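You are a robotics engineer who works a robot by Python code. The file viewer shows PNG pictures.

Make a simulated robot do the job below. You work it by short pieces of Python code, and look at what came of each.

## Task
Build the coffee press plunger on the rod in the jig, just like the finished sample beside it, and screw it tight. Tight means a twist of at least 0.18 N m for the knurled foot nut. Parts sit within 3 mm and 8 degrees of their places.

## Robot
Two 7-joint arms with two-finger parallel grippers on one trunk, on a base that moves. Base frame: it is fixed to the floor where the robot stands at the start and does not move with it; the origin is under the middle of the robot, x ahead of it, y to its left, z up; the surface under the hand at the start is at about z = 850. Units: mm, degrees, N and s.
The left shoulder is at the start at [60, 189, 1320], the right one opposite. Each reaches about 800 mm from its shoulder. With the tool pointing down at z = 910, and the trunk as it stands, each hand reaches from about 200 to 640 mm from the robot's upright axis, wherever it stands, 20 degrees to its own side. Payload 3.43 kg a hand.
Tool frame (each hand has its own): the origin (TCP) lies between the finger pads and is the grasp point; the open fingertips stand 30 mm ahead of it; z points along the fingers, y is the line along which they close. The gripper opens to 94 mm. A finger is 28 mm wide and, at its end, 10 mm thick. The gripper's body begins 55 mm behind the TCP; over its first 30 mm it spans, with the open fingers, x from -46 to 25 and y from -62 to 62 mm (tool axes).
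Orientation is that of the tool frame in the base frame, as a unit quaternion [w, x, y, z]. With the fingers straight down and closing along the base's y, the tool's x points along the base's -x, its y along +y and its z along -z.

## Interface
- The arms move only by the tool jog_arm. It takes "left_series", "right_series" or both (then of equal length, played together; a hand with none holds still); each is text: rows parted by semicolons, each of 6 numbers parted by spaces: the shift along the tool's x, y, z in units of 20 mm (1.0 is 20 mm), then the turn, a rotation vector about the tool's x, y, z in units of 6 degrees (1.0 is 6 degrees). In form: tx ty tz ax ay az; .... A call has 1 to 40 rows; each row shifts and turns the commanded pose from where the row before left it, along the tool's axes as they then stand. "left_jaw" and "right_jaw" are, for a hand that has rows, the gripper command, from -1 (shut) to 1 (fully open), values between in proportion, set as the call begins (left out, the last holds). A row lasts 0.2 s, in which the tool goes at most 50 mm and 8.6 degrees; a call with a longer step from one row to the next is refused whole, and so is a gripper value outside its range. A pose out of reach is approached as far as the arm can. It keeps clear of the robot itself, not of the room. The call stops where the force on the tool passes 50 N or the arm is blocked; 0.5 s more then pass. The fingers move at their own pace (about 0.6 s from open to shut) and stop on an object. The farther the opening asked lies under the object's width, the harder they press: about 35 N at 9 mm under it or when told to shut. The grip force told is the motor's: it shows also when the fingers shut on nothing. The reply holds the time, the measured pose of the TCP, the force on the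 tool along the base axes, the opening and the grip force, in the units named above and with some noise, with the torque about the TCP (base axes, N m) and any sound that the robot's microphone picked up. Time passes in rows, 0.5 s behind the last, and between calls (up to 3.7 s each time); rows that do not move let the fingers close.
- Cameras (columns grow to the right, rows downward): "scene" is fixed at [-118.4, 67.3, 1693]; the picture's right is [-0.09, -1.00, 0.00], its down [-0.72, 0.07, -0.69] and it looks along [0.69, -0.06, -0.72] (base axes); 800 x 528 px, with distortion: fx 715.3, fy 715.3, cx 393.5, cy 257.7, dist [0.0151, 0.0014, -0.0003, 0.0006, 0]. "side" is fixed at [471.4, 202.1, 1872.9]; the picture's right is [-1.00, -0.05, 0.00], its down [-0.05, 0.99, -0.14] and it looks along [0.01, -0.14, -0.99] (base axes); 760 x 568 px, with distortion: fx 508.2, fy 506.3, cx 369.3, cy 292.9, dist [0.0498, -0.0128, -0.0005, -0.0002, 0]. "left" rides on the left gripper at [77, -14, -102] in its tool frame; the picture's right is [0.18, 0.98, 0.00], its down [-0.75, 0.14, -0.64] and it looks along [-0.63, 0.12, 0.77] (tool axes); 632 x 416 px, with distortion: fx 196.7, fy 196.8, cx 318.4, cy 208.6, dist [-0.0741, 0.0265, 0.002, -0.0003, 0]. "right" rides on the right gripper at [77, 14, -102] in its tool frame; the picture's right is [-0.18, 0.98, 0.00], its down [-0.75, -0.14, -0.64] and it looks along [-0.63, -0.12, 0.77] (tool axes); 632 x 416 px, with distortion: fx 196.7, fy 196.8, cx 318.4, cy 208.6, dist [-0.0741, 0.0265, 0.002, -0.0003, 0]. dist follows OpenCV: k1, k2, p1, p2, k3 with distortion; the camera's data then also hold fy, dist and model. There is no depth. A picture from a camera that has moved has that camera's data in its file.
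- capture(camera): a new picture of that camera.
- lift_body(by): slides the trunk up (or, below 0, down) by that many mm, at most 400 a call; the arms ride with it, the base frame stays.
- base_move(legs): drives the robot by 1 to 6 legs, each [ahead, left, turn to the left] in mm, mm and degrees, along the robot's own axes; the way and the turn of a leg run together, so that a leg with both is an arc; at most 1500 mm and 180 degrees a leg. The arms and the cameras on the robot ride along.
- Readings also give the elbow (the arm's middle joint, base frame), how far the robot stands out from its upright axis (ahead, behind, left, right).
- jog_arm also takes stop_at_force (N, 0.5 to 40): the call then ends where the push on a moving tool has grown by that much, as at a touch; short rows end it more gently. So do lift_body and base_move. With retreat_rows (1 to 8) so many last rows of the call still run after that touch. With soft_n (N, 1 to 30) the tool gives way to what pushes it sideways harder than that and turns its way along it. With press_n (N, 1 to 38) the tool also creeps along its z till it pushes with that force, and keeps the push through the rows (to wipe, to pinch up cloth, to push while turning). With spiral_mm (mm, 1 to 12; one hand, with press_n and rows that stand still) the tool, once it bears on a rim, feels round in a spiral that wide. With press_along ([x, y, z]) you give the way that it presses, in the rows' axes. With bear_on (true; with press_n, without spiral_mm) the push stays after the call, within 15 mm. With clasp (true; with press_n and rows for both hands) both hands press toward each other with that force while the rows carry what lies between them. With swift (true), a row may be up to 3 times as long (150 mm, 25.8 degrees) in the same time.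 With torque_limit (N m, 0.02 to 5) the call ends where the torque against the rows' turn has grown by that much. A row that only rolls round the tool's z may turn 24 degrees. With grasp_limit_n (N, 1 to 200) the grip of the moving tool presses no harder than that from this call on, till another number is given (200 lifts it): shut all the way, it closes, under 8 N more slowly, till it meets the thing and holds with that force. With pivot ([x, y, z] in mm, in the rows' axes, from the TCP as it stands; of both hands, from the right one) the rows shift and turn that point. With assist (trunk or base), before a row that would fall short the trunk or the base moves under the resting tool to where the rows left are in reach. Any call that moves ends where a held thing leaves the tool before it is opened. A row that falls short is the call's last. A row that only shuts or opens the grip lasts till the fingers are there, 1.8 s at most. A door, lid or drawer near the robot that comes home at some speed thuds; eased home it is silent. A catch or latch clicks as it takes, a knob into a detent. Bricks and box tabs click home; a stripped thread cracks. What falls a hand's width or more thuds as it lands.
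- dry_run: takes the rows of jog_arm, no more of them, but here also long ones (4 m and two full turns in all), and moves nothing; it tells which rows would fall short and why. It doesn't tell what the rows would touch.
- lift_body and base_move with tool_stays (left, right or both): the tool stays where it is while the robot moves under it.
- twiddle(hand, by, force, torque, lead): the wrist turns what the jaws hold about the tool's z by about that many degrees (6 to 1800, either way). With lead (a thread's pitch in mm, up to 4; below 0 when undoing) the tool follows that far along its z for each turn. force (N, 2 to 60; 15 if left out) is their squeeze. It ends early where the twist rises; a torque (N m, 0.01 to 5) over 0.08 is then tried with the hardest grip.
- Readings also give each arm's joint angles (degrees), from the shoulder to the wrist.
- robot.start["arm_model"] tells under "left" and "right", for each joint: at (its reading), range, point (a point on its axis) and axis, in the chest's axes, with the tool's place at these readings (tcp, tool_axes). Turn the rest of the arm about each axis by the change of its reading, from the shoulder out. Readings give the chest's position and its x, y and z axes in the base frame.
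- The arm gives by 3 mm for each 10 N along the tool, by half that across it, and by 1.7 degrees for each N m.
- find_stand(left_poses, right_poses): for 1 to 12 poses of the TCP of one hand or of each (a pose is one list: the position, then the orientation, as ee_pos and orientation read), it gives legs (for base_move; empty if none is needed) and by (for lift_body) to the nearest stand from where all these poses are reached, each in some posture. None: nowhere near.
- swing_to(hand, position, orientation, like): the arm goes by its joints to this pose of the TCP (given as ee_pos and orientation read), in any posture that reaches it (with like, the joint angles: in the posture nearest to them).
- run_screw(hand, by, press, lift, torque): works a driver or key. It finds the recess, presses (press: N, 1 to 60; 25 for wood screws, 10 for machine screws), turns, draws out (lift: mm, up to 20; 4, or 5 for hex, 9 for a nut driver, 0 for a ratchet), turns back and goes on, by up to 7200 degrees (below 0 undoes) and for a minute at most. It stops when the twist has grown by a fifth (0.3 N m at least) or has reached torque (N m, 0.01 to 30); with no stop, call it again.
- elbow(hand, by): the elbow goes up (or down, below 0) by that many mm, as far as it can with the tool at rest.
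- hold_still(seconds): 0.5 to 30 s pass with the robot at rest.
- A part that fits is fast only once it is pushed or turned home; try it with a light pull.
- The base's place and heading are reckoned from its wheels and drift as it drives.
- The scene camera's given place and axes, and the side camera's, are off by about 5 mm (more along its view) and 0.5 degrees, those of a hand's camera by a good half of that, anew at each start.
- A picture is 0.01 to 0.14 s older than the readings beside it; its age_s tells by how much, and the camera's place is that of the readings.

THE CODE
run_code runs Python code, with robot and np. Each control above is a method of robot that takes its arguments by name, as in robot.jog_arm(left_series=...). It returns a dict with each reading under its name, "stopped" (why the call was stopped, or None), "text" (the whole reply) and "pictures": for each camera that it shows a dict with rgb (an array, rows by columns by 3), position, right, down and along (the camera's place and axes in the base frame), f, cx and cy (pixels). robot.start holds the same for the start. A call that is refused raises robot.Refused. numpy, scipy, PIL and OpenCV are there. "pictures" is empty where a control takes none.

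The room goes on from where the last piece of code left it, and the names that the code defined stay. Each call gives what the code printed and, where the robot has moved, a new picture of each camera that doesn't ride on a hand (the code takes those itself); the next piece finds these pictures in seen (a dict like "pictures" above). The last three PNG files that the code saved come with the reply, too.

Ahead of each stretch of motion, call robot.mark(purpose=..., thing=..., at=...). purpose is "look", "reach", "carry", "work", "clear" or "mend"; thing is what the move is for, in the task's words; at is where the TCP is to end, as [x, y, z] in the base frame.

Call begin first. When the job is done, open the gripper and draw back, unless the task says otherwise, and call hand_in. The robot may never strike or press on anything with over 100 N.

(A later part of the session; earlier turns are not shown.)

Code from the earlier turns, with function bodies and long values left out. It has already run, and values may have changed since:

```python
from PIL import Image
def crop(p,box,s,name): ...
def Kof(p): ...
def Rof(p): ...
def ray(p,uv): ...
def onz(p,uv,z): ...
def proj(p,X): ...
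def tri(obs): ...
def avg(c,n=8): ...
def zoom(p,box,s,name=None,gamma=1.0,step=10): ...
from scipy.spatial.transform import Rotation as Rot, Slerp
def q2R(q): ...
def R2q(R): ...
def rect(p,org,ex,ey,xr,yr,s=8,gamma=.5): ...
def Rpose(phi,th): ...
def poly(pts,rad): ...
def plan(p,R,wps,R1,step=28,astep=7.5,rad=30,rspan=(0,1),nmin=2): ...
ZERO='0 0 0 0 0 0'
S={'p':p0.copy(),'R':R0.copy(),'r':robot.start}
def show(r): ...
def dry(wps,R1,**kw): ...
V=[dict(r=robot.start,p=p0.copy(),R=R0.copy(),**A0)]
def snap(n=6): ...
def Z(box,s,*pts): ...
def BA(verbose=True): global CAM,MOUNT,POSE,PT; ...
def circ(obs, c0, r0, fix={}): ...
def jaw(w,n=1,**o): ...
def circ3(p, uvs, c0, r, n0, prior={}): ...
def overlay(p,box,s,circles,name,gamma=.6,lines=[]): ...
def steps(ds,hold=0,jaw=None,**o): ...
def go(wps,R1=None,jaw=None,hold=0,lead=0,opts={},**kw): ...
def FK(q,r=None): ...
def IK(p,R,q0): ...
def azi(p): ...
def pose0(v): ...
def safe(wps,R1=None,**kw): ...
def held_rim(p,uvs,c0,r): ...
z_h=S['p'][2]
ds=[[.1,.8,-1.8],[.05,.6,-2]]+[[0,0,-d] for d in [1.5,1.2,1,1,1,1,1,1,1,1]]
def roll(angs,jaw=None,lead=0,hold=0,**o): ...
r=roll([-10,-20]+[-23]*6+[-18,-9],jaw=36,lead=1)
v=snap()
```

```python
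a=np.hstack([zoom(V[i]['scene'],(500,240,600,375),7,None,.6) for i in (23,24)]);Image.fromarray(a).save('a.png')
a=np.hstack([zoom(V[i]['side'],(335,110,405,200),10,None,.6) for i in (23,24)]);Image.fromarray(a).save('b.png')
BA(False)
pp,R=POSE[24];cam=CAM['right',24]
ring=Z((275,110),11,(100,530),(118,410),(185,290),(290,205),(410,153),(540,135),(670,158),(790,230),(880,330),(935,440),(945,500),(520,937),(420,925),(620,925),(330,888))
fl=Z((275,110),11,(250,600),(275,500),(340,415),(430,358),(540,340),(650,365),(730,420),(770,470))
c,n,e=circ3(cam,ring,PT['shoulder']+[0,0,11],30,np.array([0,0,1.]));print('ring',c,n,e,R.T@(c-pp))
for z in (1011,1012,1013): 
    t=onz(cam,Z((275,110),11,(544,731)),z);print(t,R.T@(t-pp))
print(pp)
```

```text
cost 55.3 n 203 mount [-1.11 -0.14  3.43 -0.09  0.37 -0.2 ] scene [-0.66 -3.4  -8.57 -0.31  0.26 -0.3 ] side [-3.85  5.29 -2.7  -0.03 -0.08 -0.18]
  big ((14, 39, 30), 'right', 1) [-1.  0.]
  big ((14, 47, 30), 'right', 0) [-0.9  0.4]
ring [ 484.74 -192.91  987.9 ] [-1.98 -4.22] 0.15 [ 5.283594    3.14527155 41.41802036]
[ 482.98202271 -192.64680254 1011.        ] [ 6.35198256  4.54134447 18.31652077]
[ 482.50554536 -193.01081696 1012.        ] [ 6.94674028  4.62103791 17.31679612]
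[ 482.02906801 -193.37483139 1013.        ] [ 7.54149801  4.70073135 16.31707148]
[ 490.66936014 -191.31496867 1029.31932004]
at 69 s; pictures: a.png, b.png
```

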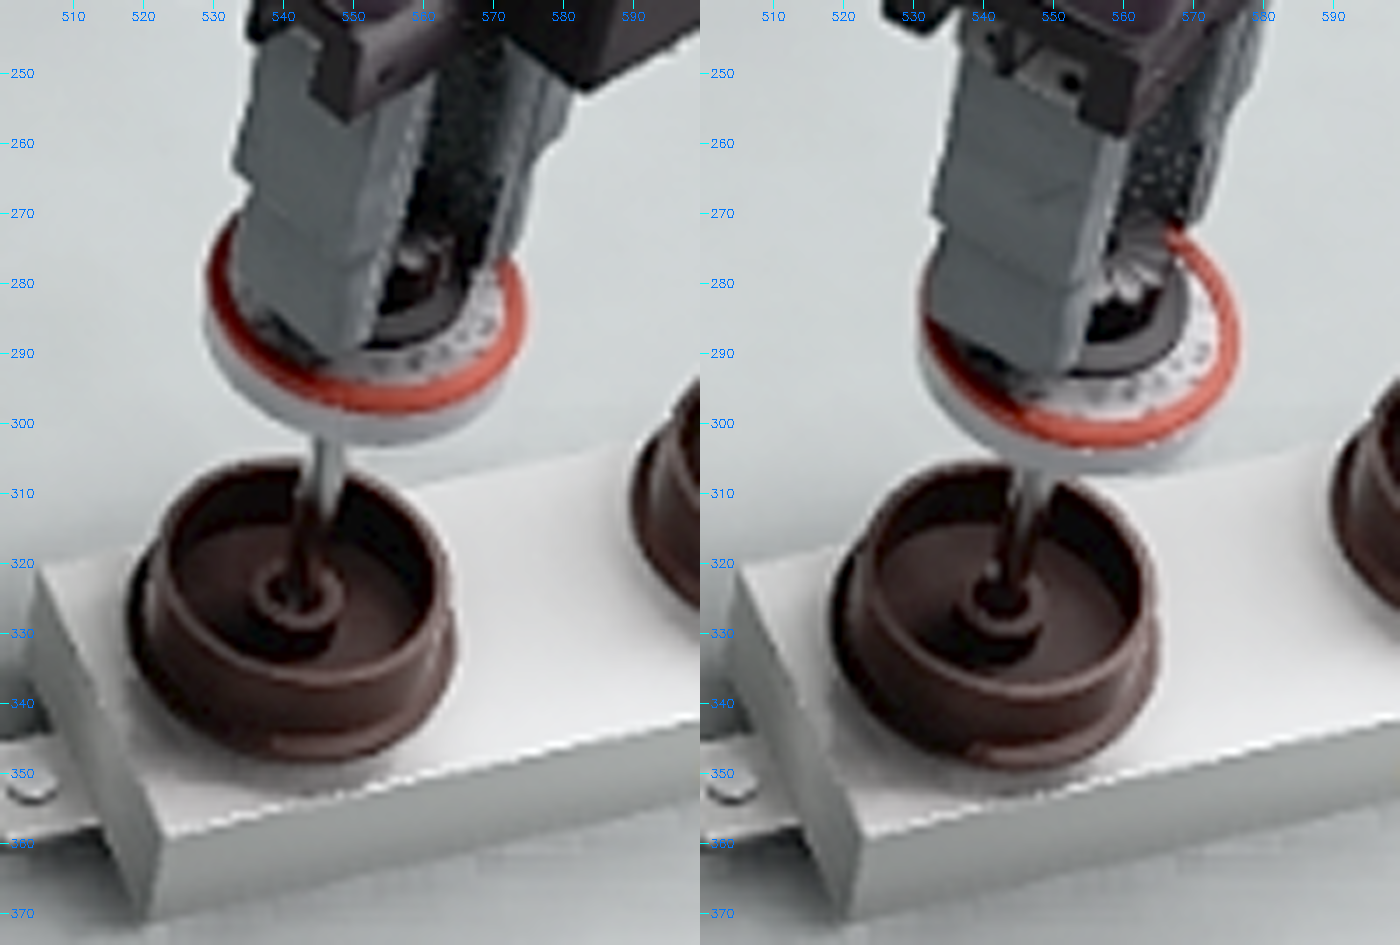

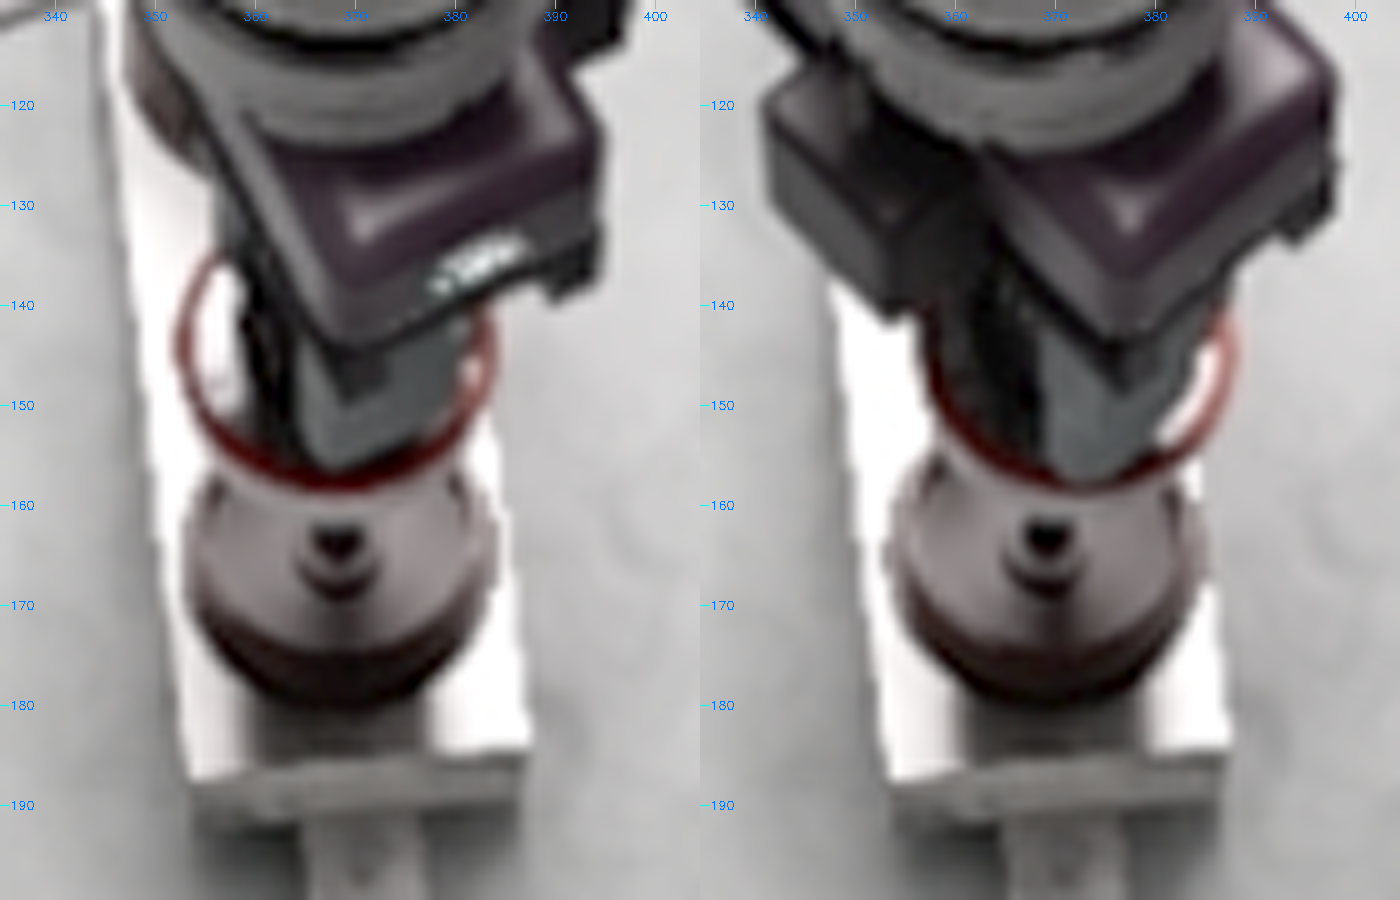

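```python
S['p']=np.array([490.4,-191.2,1029.0])
robot.mark(purpose='mend',thing='knurled foot nut',at=(S['p']+[0,-1,2.5]).tolist())
r=steps([[0,-.4,1.2],[0,-.4,1.3]],hold=2)
print([l for l in r['text'].split('\n') if 'mean' in l])
v=snap()
a=np.hstack([zoom(V[i]['scene'],(500,240,600,375),7,None,.6) for i in (24,25)]);Image.fromarray(a).save('a.png')
zoom(v['right'],(275,110,365,205),11,'b.png',.55)
```

```text
stopped None t 70.0 pos [490.8, -191.8, 1031.6] cmd [ 490.4 -192.  1031.5] rot err [-0.15  0.06  0.03]
 F [-0.6, -0.9, 0.7] M [0.04, -0.02, -0.03] w 35.9 gf 0.1 J [0.3, 48.9, 15.7, 89.1, -0.5, 26.3, -44.8] chest [1.7, 0.7, 1321.4]
['left_mean force: [0.14, 0.18, 0.23]', 'right_mean force: [0.09, -0.14, 0.0]']
view 25 cam in cmd tool [  75.9   15.7 -101. ]
at 70 s; pictures: scene, side, a.png, b.png
```

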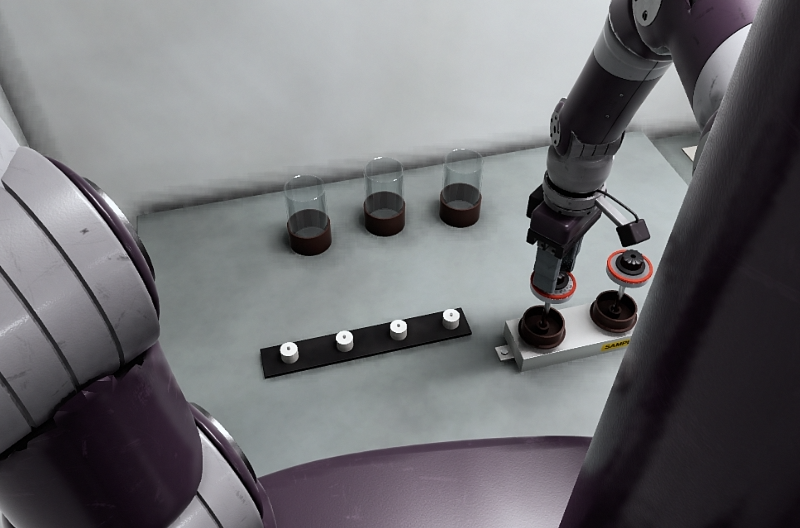

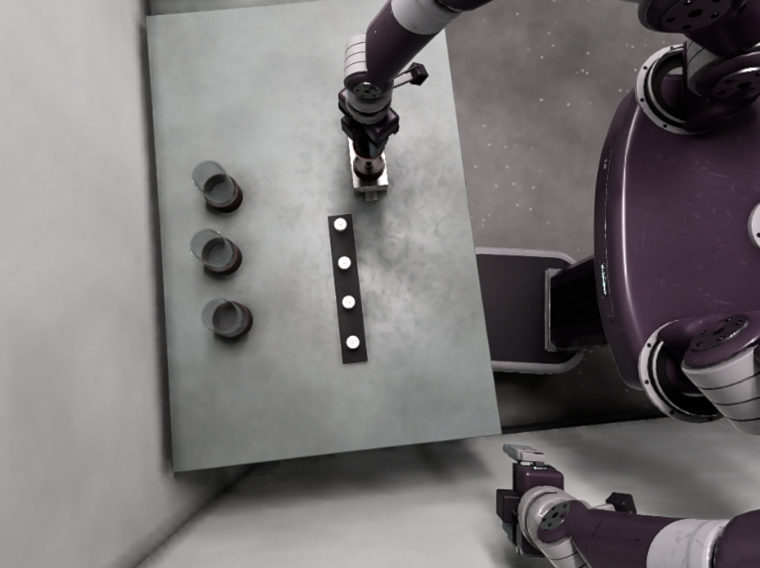

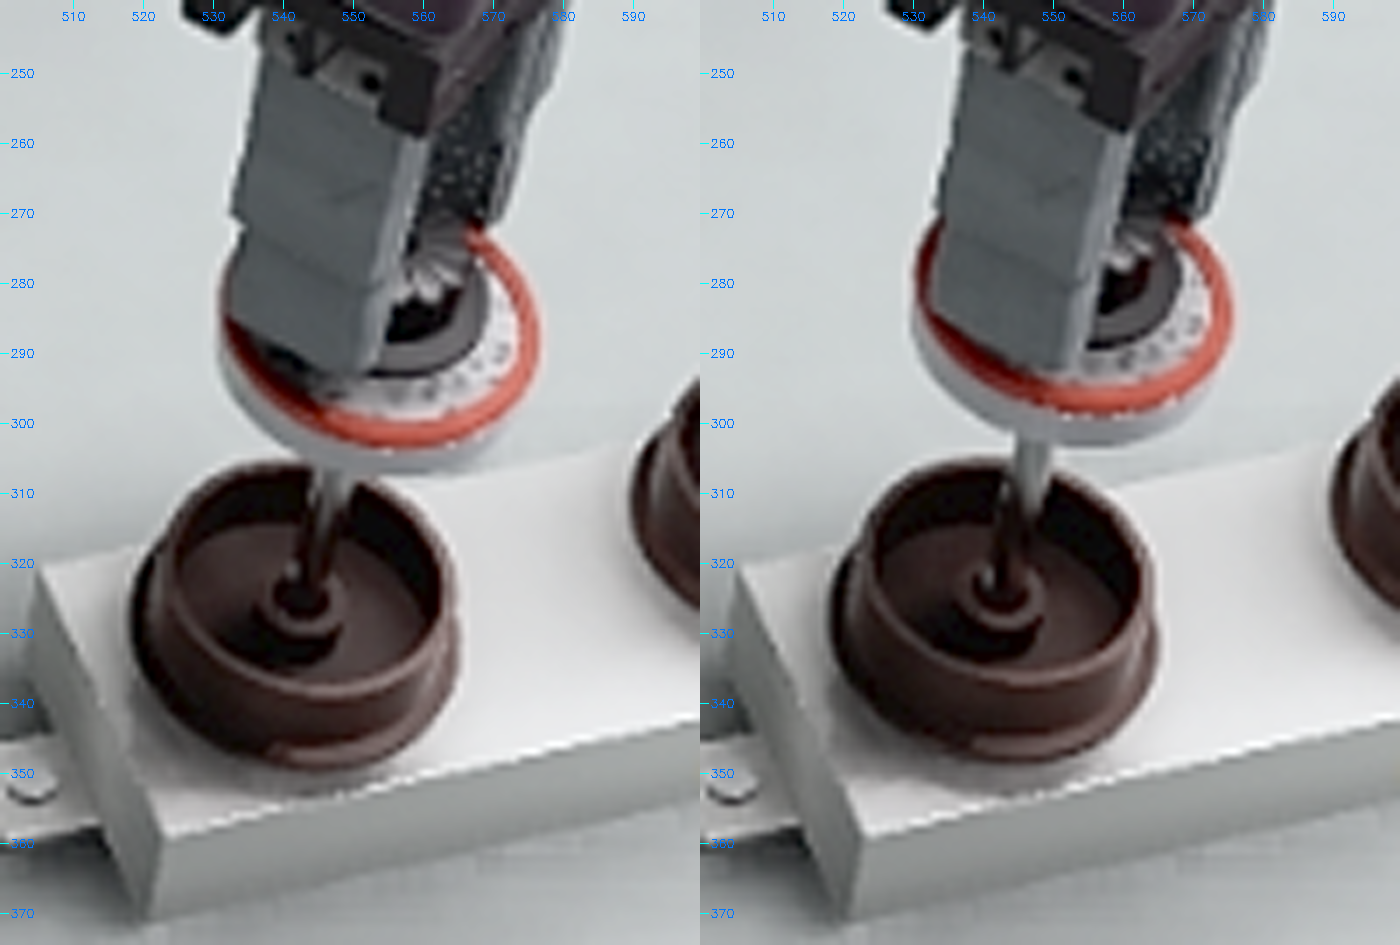

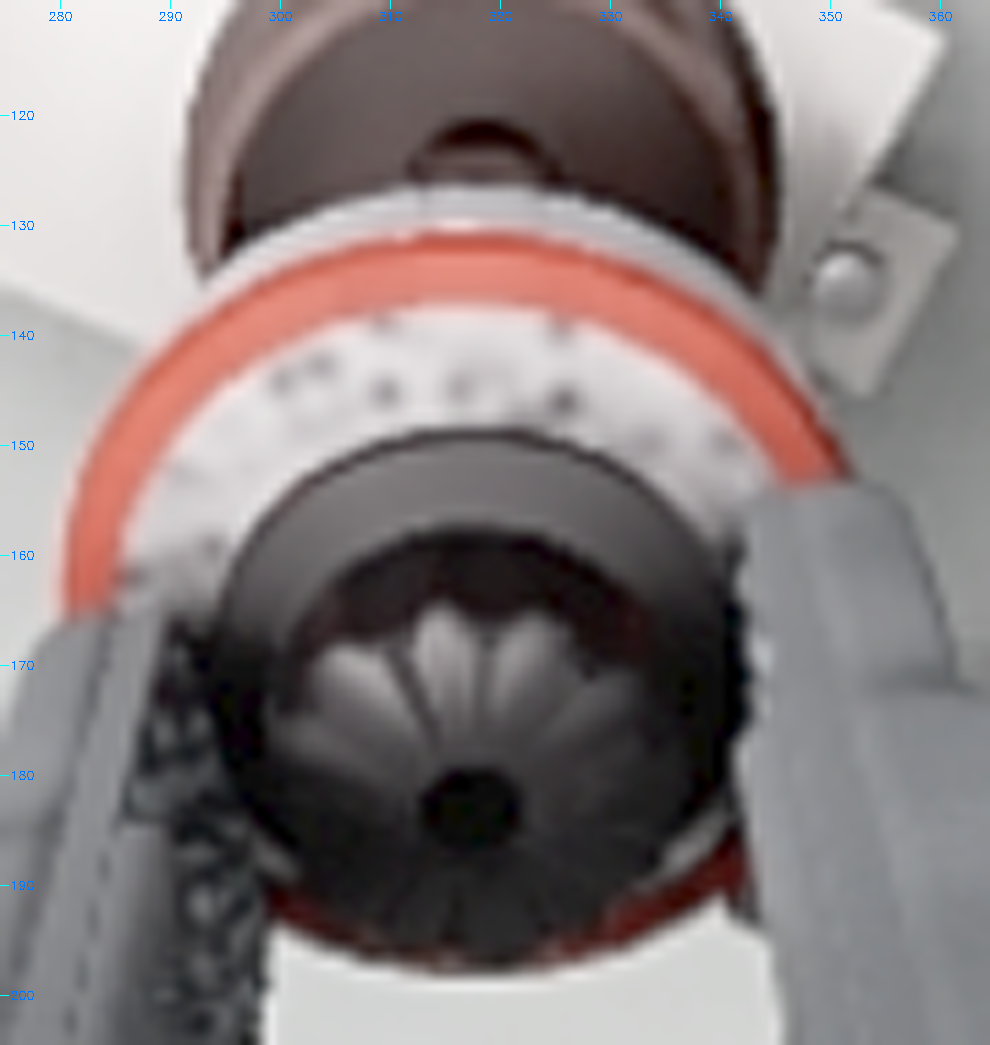

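```python
robot.mark(purpose='work',thing='knurled foot nut',at=(S['p']-[0,0,3]).tolist())
r=robot.twiddle(hand='right',by=720,force=15,torque=.26,lead=1.0)
print(r['text'])
S['R']=q2R(r['right_orientation']);S['p'][2]=FK(r['right_joint angles'],r)[0][2];show(r)
v=snap()
a=np.hstack([zoom(V[i]['scene'],(500,240,600,375),7,None,.6) for i in (25,26)]);Image.fromarray(a).save('a.png')
zoom(v['right'],(275,110,365,205),11,'b.png',.55)
```

```text
time: 96.3
left_ee_pos: [252.5, 366.8, 1135.4]
left_orientation: [-0.001, -0.001, 1.0, -0.001]
left_force: [0.3, 0.0, 0.2]
left_mean force: [-0.07, 0.44, -0.04]
left_moment: [-0.03, 0.0, -0.03]
left_grip_width: 93.7
left_gripper_force: 0.1
left_joint angles: [42.8, 7.4, 29.3, 124.8, 0.0, 18.5, -42.9]
left_elbow: [163.6, 285.9, 1586.0]
right_ee_pos: [491.2, -193.1, 1029.0]
right_orientation: [0.002, 0.925, 0.38, -0.003]
right_force: [0.3, 0.2, 0.0]
right_mean force: [-0.18, 0.23, -0.4]
right_moment: [-0.02, -0.01, -0.02]
right_grip_width: 41.0
right_gripper_force: 0.0
right_joint angles: [0.4, 44.0, 26.7, 81.2, -0.6, 28.2, 135.4]
right_elbow: [332.0, -193.2, 1457.1]
trunk travel left (down, up): [-895.0, 95.0]
robot x, y, heading: [-0.5, -0.8, -0.2]
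stands out: [583.0, 230.0, 429.0, 254.0]
chest position: [1.7, 0.7, 1321.4]
chest axes: [[1.0, 0.0, -0.0014], [0.0, 1.0, -0.0005], [0.0014, 0.0005, 1.0]]
fingers rolled: 720.0
strokes: 5
stopped None t 96.3 pos [491.2, -193.1, 1029.0] cmd [ 490.4 -192.  1028.1] rot err [0. 0. 0.]
 F [0.3, 0.2, 0.0] M [-0.02, -0.01, -0.02] w 41.0 gf 0.0 J [0.4, 44.0, 26.7, 81.2, -0.6, 28.2, 135.4] chest [1.7, 0.7, 1321.4]
view 26 cam in cmd tool [  76.4   14.7 -102.6]
at 96 s; pictures: scene, side, a.png, b.png
```

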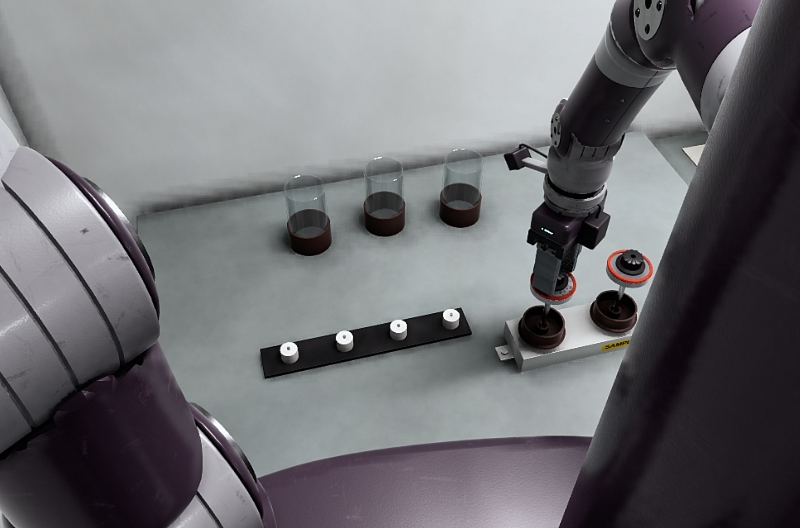

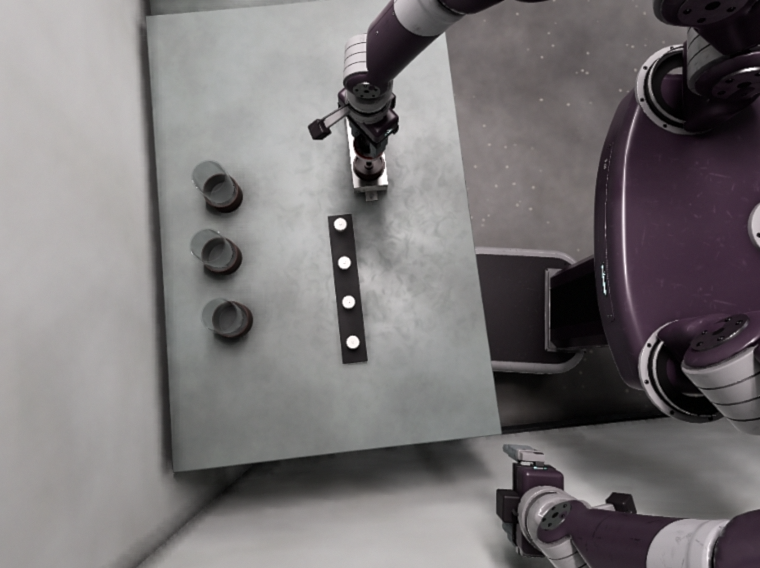

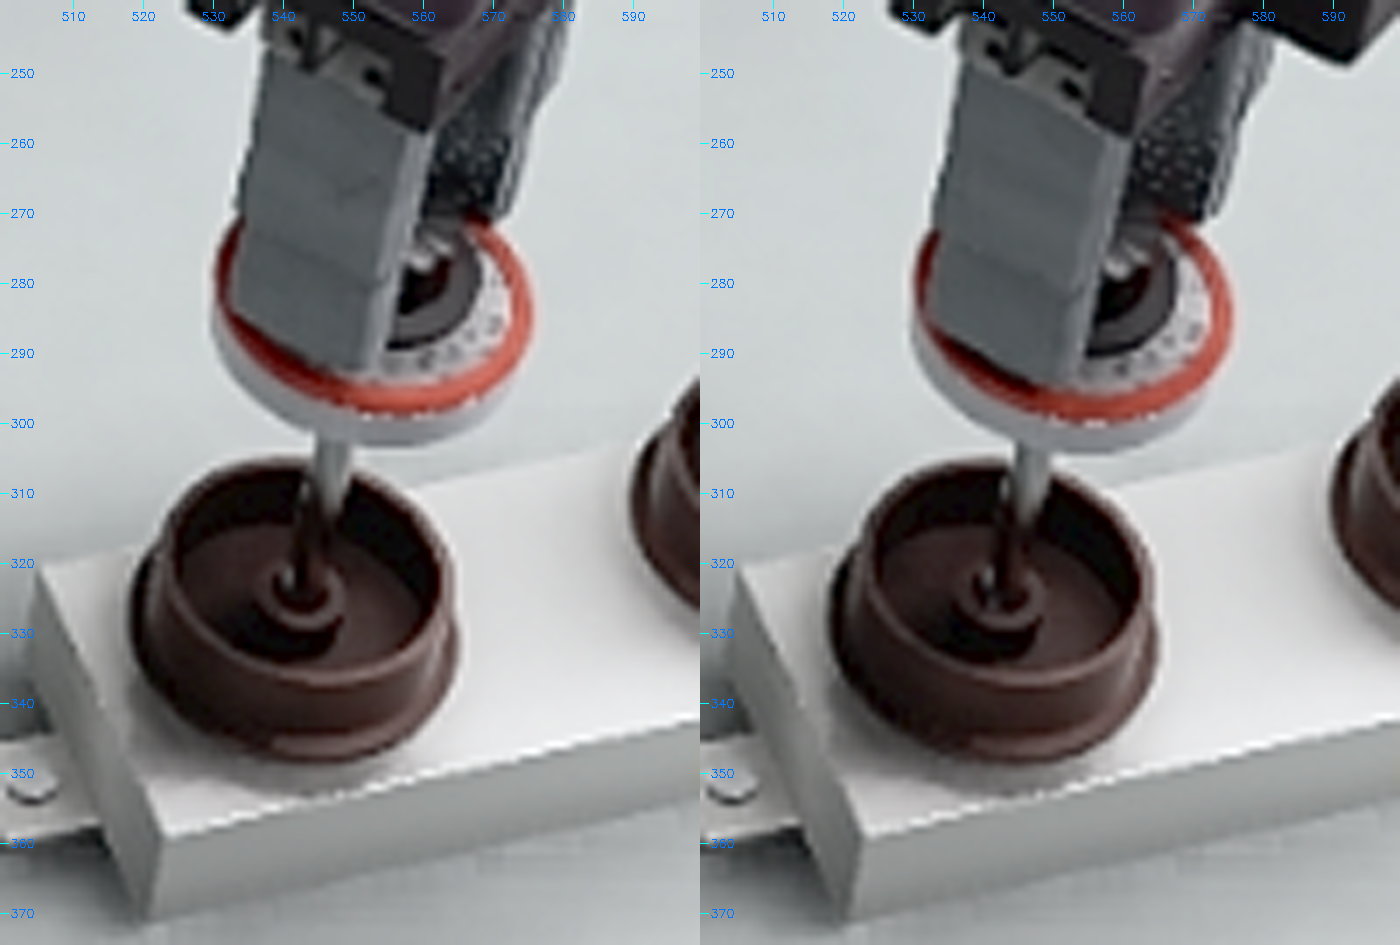

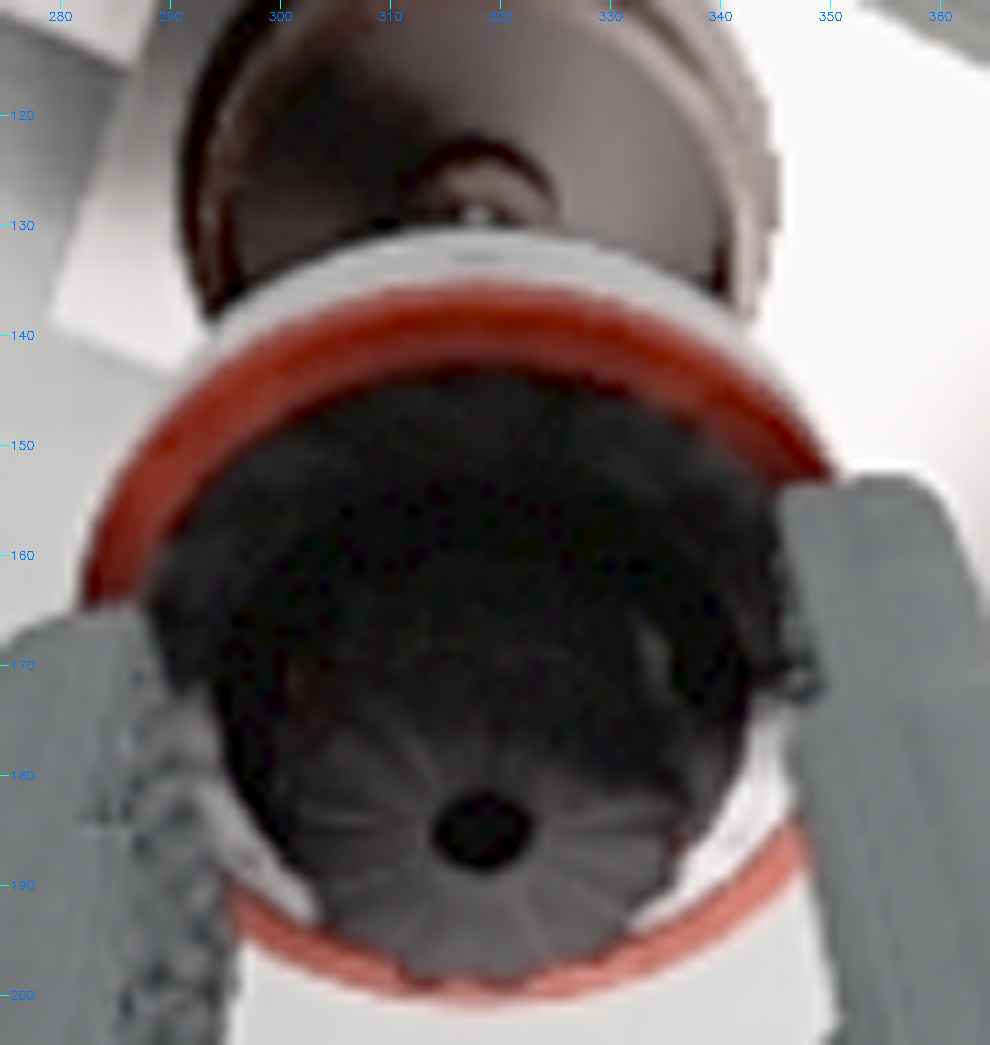

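```python
BA(False)
def nut_h(i,ring,hole,box=(275,110),s=11):
    pp,R=pose0(V[i]);cam=dict(V[i]['right']);cam['position']=pp+R@MOUNT[0];cam['right'],cam['down'],cam['along']=MOUNT[1]@R.T
    x,e=circ([(cam,Z(box,s,*ring))],[490,-192,988.8],30,{2:(988.8,.01)})
    o,d=ray(cam,Z(box,s,hole));t=((x[:2]-o[:2])@d[:2])/(d[:2]@d[:2]);n=o+d*t
    print(i,'ring',x,e,'nut top',n.round(2),'in tool',(R.T@(n-pp)).round(2),'tcp',pp.round(1))
nut_h(25,[(60,590),(85,470),(160,360),(270,280),(380,241),(480,231),(600,252),(720,315),(800,390),(850,465),(480,972),(400,962),(570,962)],(471,808))
nut_h(26,[(82,590),(115,480),(190,385),(290,320),(390,288),(480,281),(600,297),(710,345),(790,415),(835,470),(480,1008),(380,996),(580,997),(680,965),(280,955)],(483,831))
nut_h(11,[(90,680),(115,605),(190,555),(290,541),(400,563),(520,615),(620,695),(675,770),(690,840),(660,915),(590,955),(510,966),(110,765),(170,845)],(328,912),(165,115),9)
```

```text
cost 55.3 n 203 mount [-1.11 -0.14  3.43 -0.09  0.37 -0.2 ] scene [-0.66 -3.4  -8.57 -0.31  0.26 -0.3 ] side [-3.85  5.29 -2.7  -0.03 -0.08 -0.18]
  big ((14, 39, 30), 'right', 1) [-1.  0.]
  big ((14, 47, 30), 'right', 0) [-0.9  0.4]
25 ring [ 491.15 -193.3   988.8    29.8 ] 0.15 nut top [ 491.01 -193.1  1010.7 ] in tool [ 0.45 -1.24 20.15] tcp [ 490.5 -191.9 1030.8]
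26 ring [ 488.64 -193.55  988.8    29.65] 0.26 nut top [ 488.68 -193.61 1007.53] in tool [-1.85 -0.88 20.76] tcp [ 490.7 -192.8 1028.3]
11 ring [ 510.08 -302.51  988.8    30.59] 0.53 nut top [ 509.83 -302.72 1007.11] in tool [ -17.67 -109.63   26.78] tcp [ 490.  -192.9 1031.3]
at 96 s; pictures: none, as the robot has not moved
```

```python
r=robot.twiddle(hand='right',by=540,force=15,torque=.26,lead=1.0)
print(r['text'])
S['R']=q2R(r['right_orientation']);S['p'][2]=FK(r['right_joint angles'],r)[0][2];show(r)
v=snap()
a=np.hstack([zoom(V[i]['scene'],(500,240,600,375),7,None,.6) for i in (26,27)]);Image.fromarray(a).save('a.png')
zoom(v['right'],(275,110,365,205),11,'b.png',.55)
```

```text
time: 120.5
left_ee_pos: [252.6, 366.8, 1135.4]
left_orientation: [-0.001, -0.001, 1.0, -0.001]
left_force: [0.6, 1.2, 0.3]
left_mean force: [0.13, 0.04, 0.06]
left_moment: [0.0, 0.02, -0.03]
left_grip_width: 93.7
left_gripper_force: 0.0
left_joint angles: [42.8, 7.4, 29.3, 124.8, 0.0, 18.5, -42.9]
left_elbow: [163.6, 285.9, 1586.0]
right_ee_pos: [490.7, -192.6, 1028.9]
right_orientation: [0.002, 0.926, 0.379, -0.001]
right_force: [-1.6, 0.0, 0.4]
right_mean force: [-0.46, -0.05, -0.33]
right_moment: [-0.04, 0.01, 0.0]
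right_grip_width: 41.0
right_gripper_force: 0.1
right_joint angles: [0.4, 42.2, 30.2, 78.9, -0.5, 28.6, 135.6]
right_elbow: [329.3, -193.2, 1454.5]
trunk travel left (down, up): [-895.0, 95.0]
robot x, y, heading: [-0.5, -0.8, -0.2]
stands out: [582.0, 230.0, 429.0, 254.0]
chest position: [1.8, 0.7, 1321.4]
chest axes: [[1.0, 0.0, -0.0015], [0.0, 1.0, -0.0005], [0.0015, 0.0005, 1.0]]
fingers rolled: 540.0
strokes: 4
stopped None t 120.5 pos [490.7, -192.6, 1028.9] cmd [ 490.4 -192.  1028.3] rot err [0. 0. 0.]
 F [-1.6, 0.0, 0.4] M [-0.04, 0.01, 0.0] w 41.0 gf 0.1 J [0.4, 42.2, 30.2, 78.9, -0.5, 28.6, 135.6] chest [1.8, 0.7, 1321.4]
view 27 cam in cmd tool [  77.    13.6 -102.1]
at 120 s; pictures: scene, side, a.png, b.png
```

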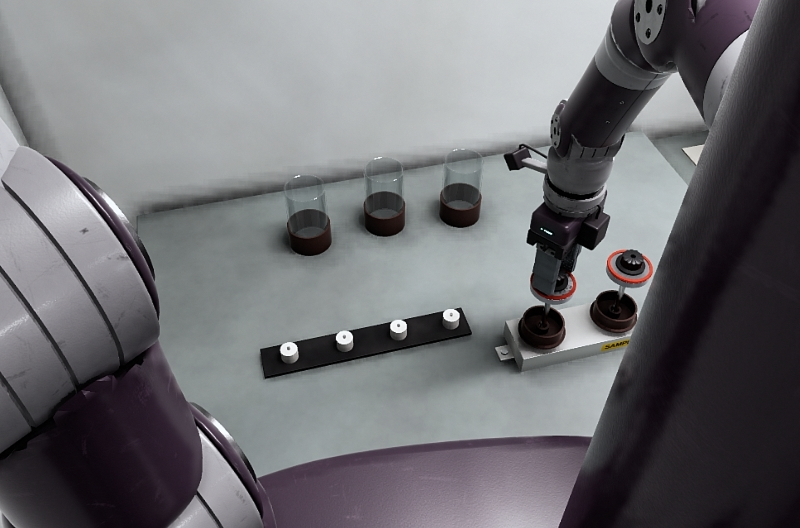

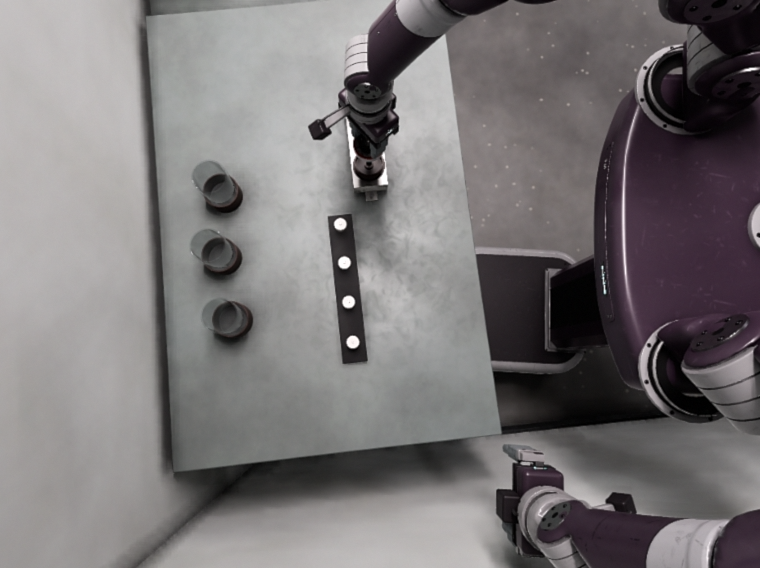

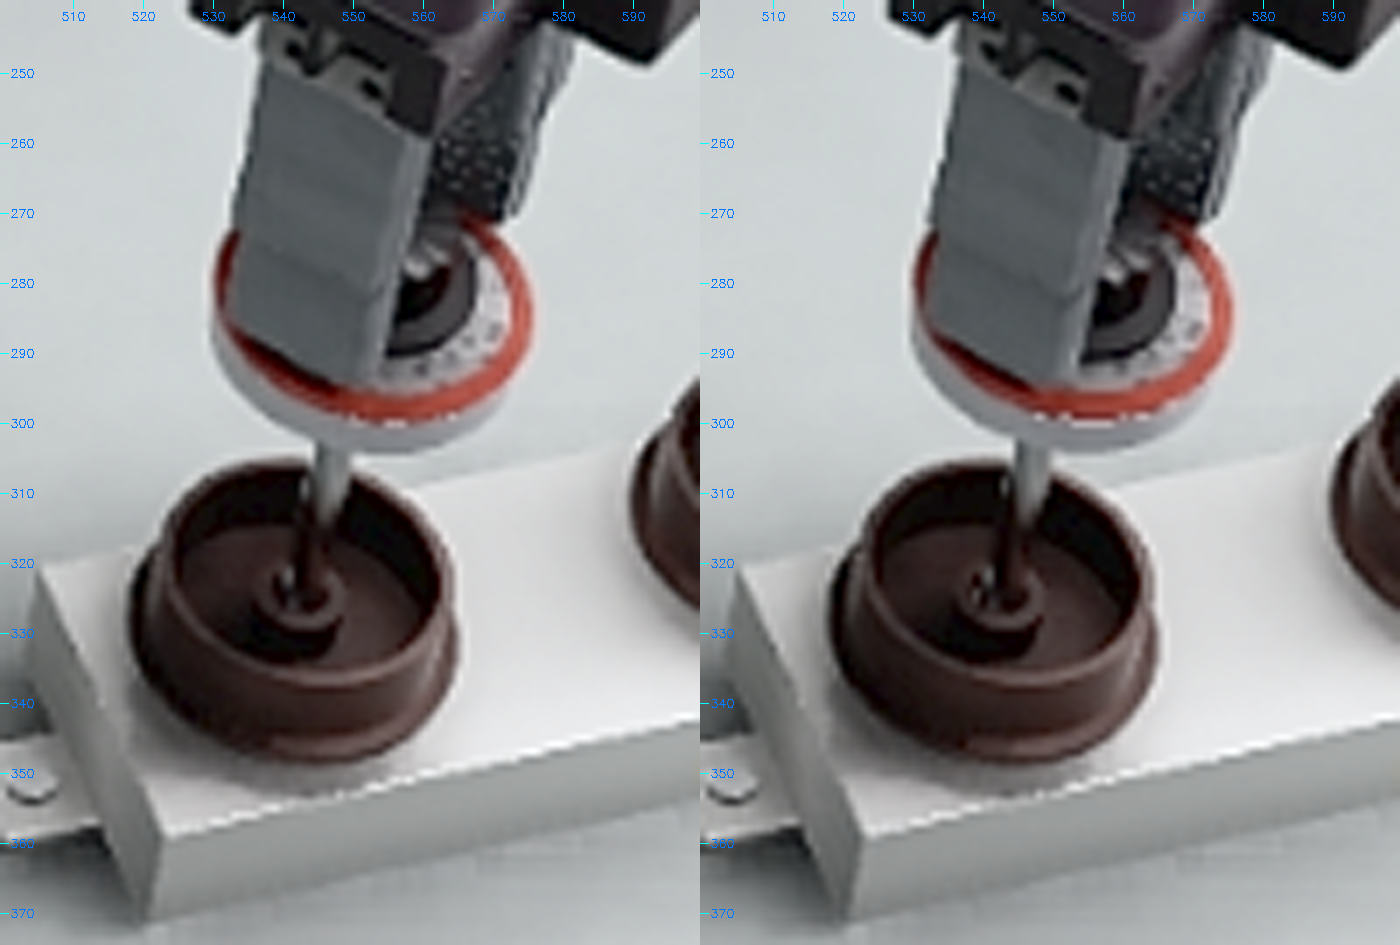

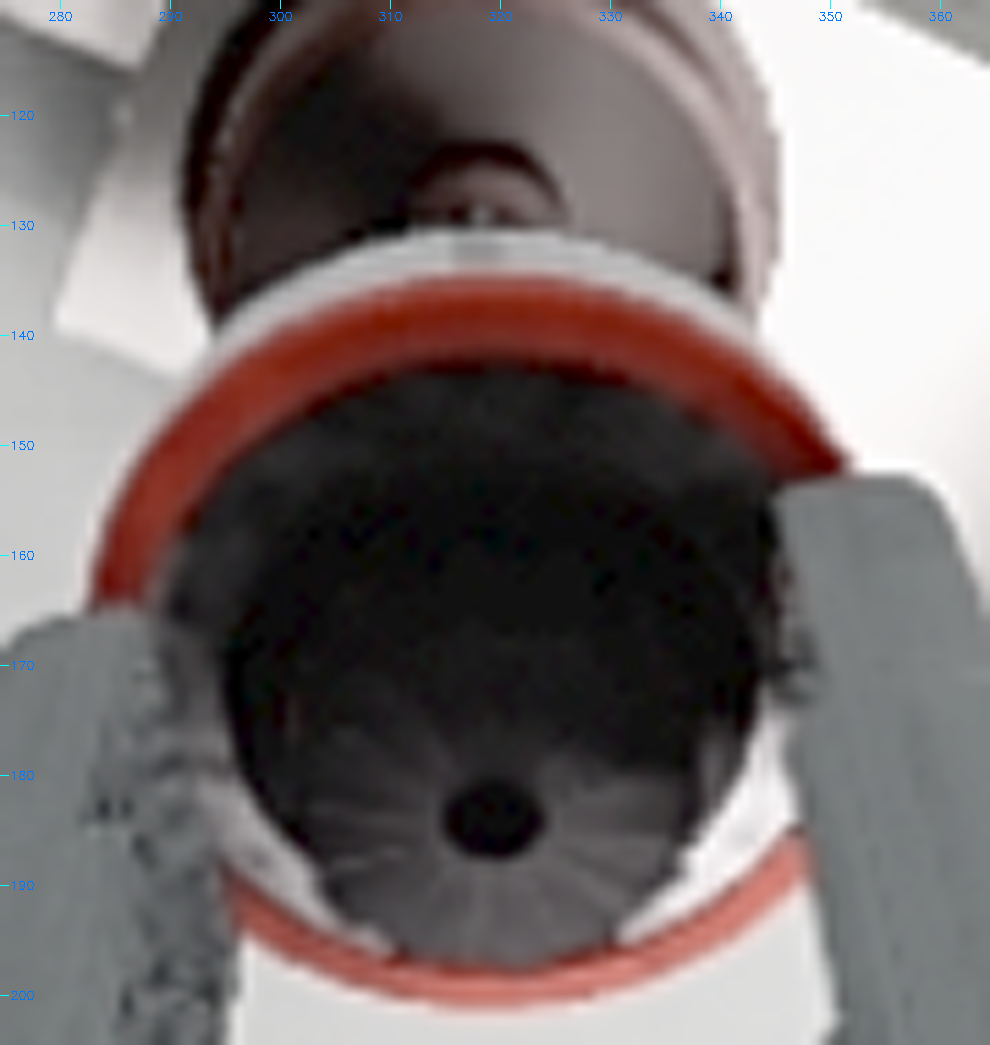

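```python
r=robot.twiddle(hand='right',by=360,force=15,torque=.26,lead=1.0)
print(r['text'])
S['R']=q2R(r['right_orientation']);S['p'][2]=FK(r['right_joint angles'],r)[0][2];show(r)
v=snap()
a=np.hstack([zoom(V[i]['scene'],(500,240,600,375),7,None,.6) for i in (27,28)]);Image.fromarray(a).save('a.png')
zoom(v['right'],(275,110,365,205),11,'b.png',.55)
```

```text
time: 134.7
left_ee_pos: [252.5, 366.9, 1135.4]
left_orientation: [-0.001, -0.001, 1.0, -0.001]
left_force: [0.5, -0.2, 1.4]
left_mean force: [0.18, 0.47, -0.1]
left_moment: [0.04, -0.01, 0.0]
left_grip_width: 93.7
left_gripper_force: 0.1
left_joint angles: [42.8, 7.4, 29.3, 124.8, 0.0, 18.5, -42.9]
left_elbow: [163.6, 285.9, 1586.0]
right_ee_pos: [490.5, -191.4, 1028.9]
right_orientation: [-0.006, -0.286, 0.958, -0.003]
right_force: [0.0, -0.8, -0.5]
right_mean force: [-0.12, 0.22, 0.0]
right_moment: [0.03, 0.02, 0.02]
right_grip_width: 41.1
right_gripper_force: 0.1
right_joint angles: [0.2, 42.7, 29.7, 78.6, -1.0, 29.4, -32.6]
right_elbow: [327.8, -190.3, 1456.3]
trunk travel left (down, up): [-895.0, 95.0]
robot x, y, heading: [-0.5, -0.8, -0.2]
stands out: [539.0, 230.0, 429.0, 254.0]
chest position: [1.7, 0.7, 1321.4]
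chest axes: [[1.0, 0.0, -0.0015], [0.0, 1.0, -0.0005], [0.0015, 0.0005, 1.0]]
fingers rolled: 60.0
strokes: 2
stopped: the twist at the wrist rose to the torque asked for
stopped the twist at the wrist rose to the torque asked for t 134.7 pos [490.5, -191.4, 1028.9] cmd [ 490.4 -192.  1028.2] rot err [0. 0. 0.]
 F [0.0, -0.8, -0.5] M [0.03, 0.02, 0.02] w 41.1 gf 0.1 J [0.2, 42.7, 29.7, 78.6, -1.0, 29.4, -32.6] chest [1.7, 0.7, 1321.4]
view 28 cam in cmd tool [  77.    15.4 -102.7]
at 135 s; pictures: scene, side, a.png, b.png
```

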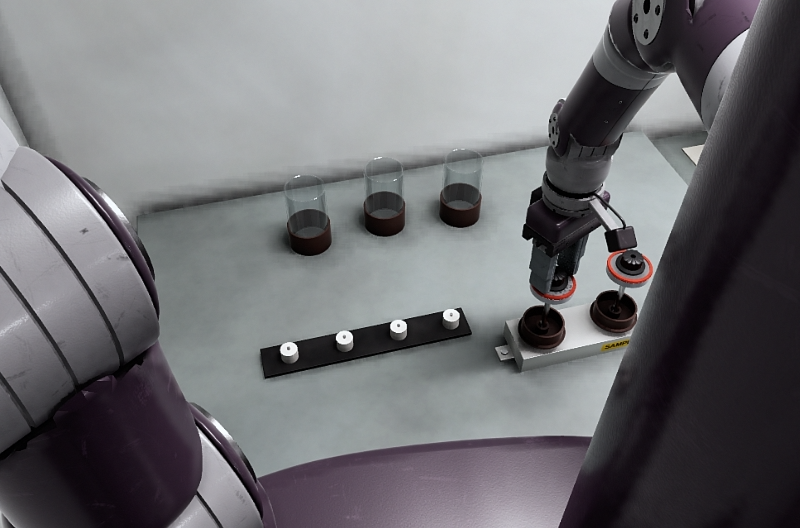

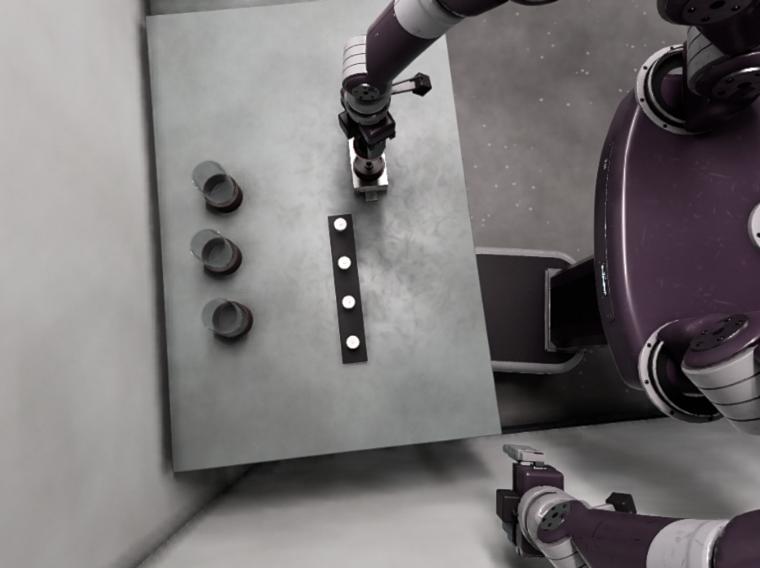

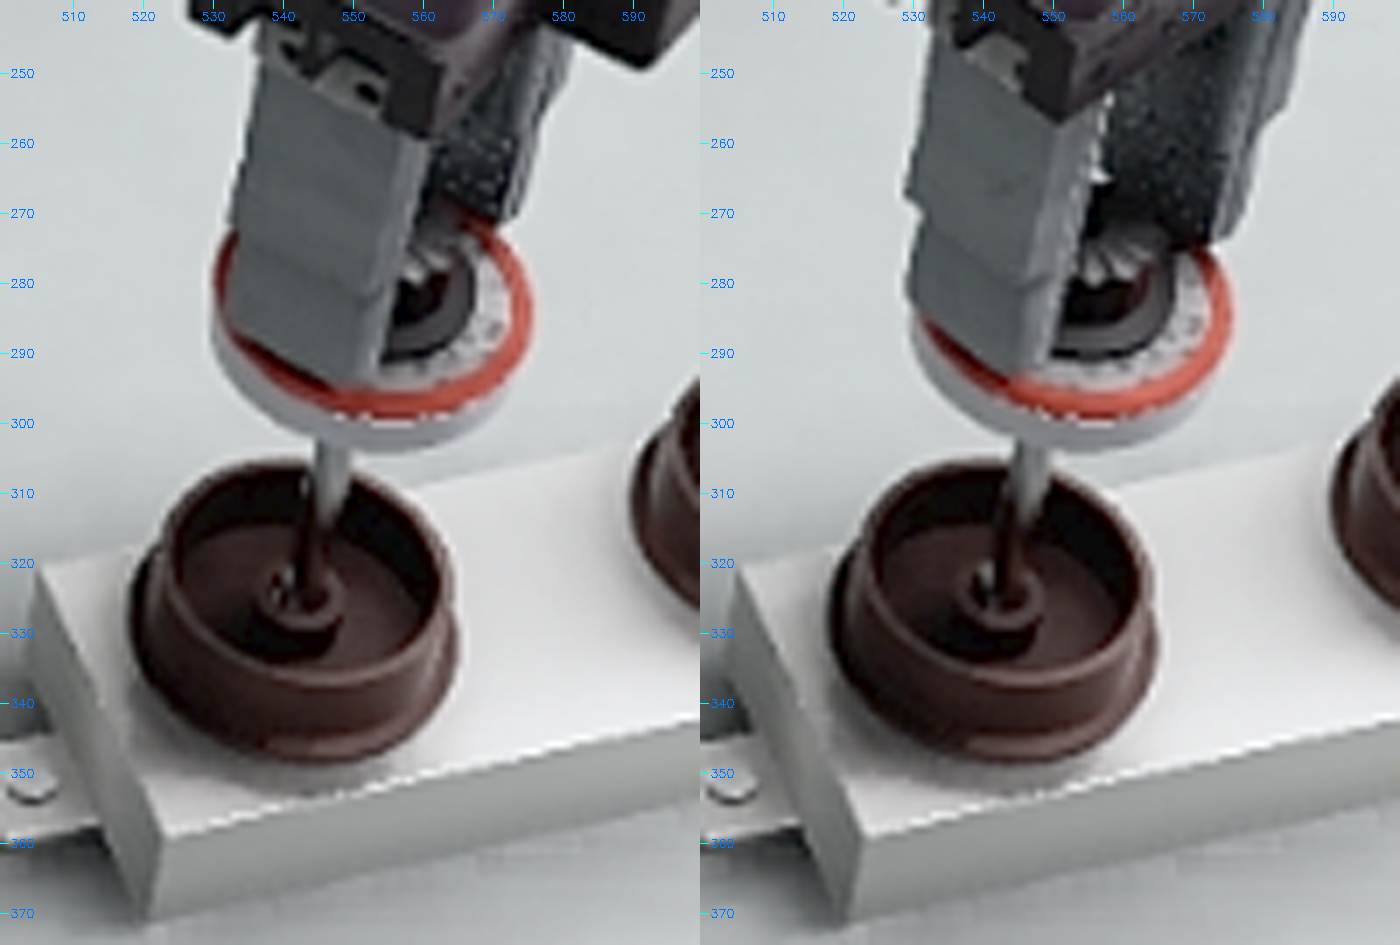

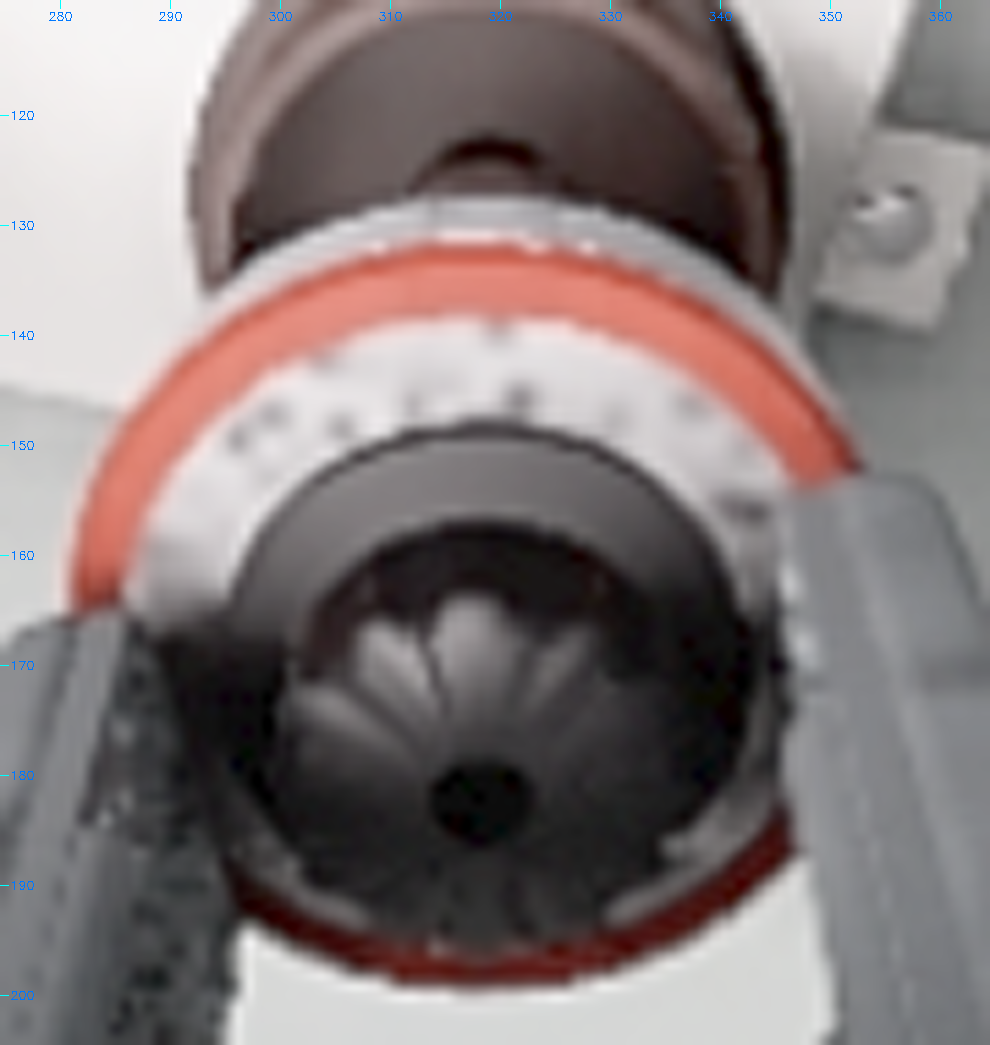

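```python
end=np.array([400,-120,1130.])
robot.mark(purpose='clear',thing='coffee press plunger',at=end.tolist())
r=safe([S['p']+[0,0,65],end],jaw=80,step=30,rad=35)
v=snap(10)
zoom(v['scene'],(490,230,670,380),7,'a.png',.7)
zoom(v['right'],(0,0,632,416),2,'b.png',.7,50)
zoom(v['side'],(325,60,405,210),7,'c.png',.9)
```

```text
stopped None t 137.0 pos [401.1, -118.9, 1131.0] cmd [ 400. -120. 1130.] rot err [ 0.27 -0.52  0.  ]
 F [-0.3, -0.5, 0.7] M [-0.01, -0.01, 0.03] w 80.4 gf 0.0 J [-11.6, 15.4, 32.8, 102.4, -0.5, 29.5, -21.3] chest [2.0, 0.3, 1323.8]
view 29 cam in cmd tool [  77.8   15.7 -101.2]
at 137 s; pictures: scene, side, a.png, b.png, c.png
```

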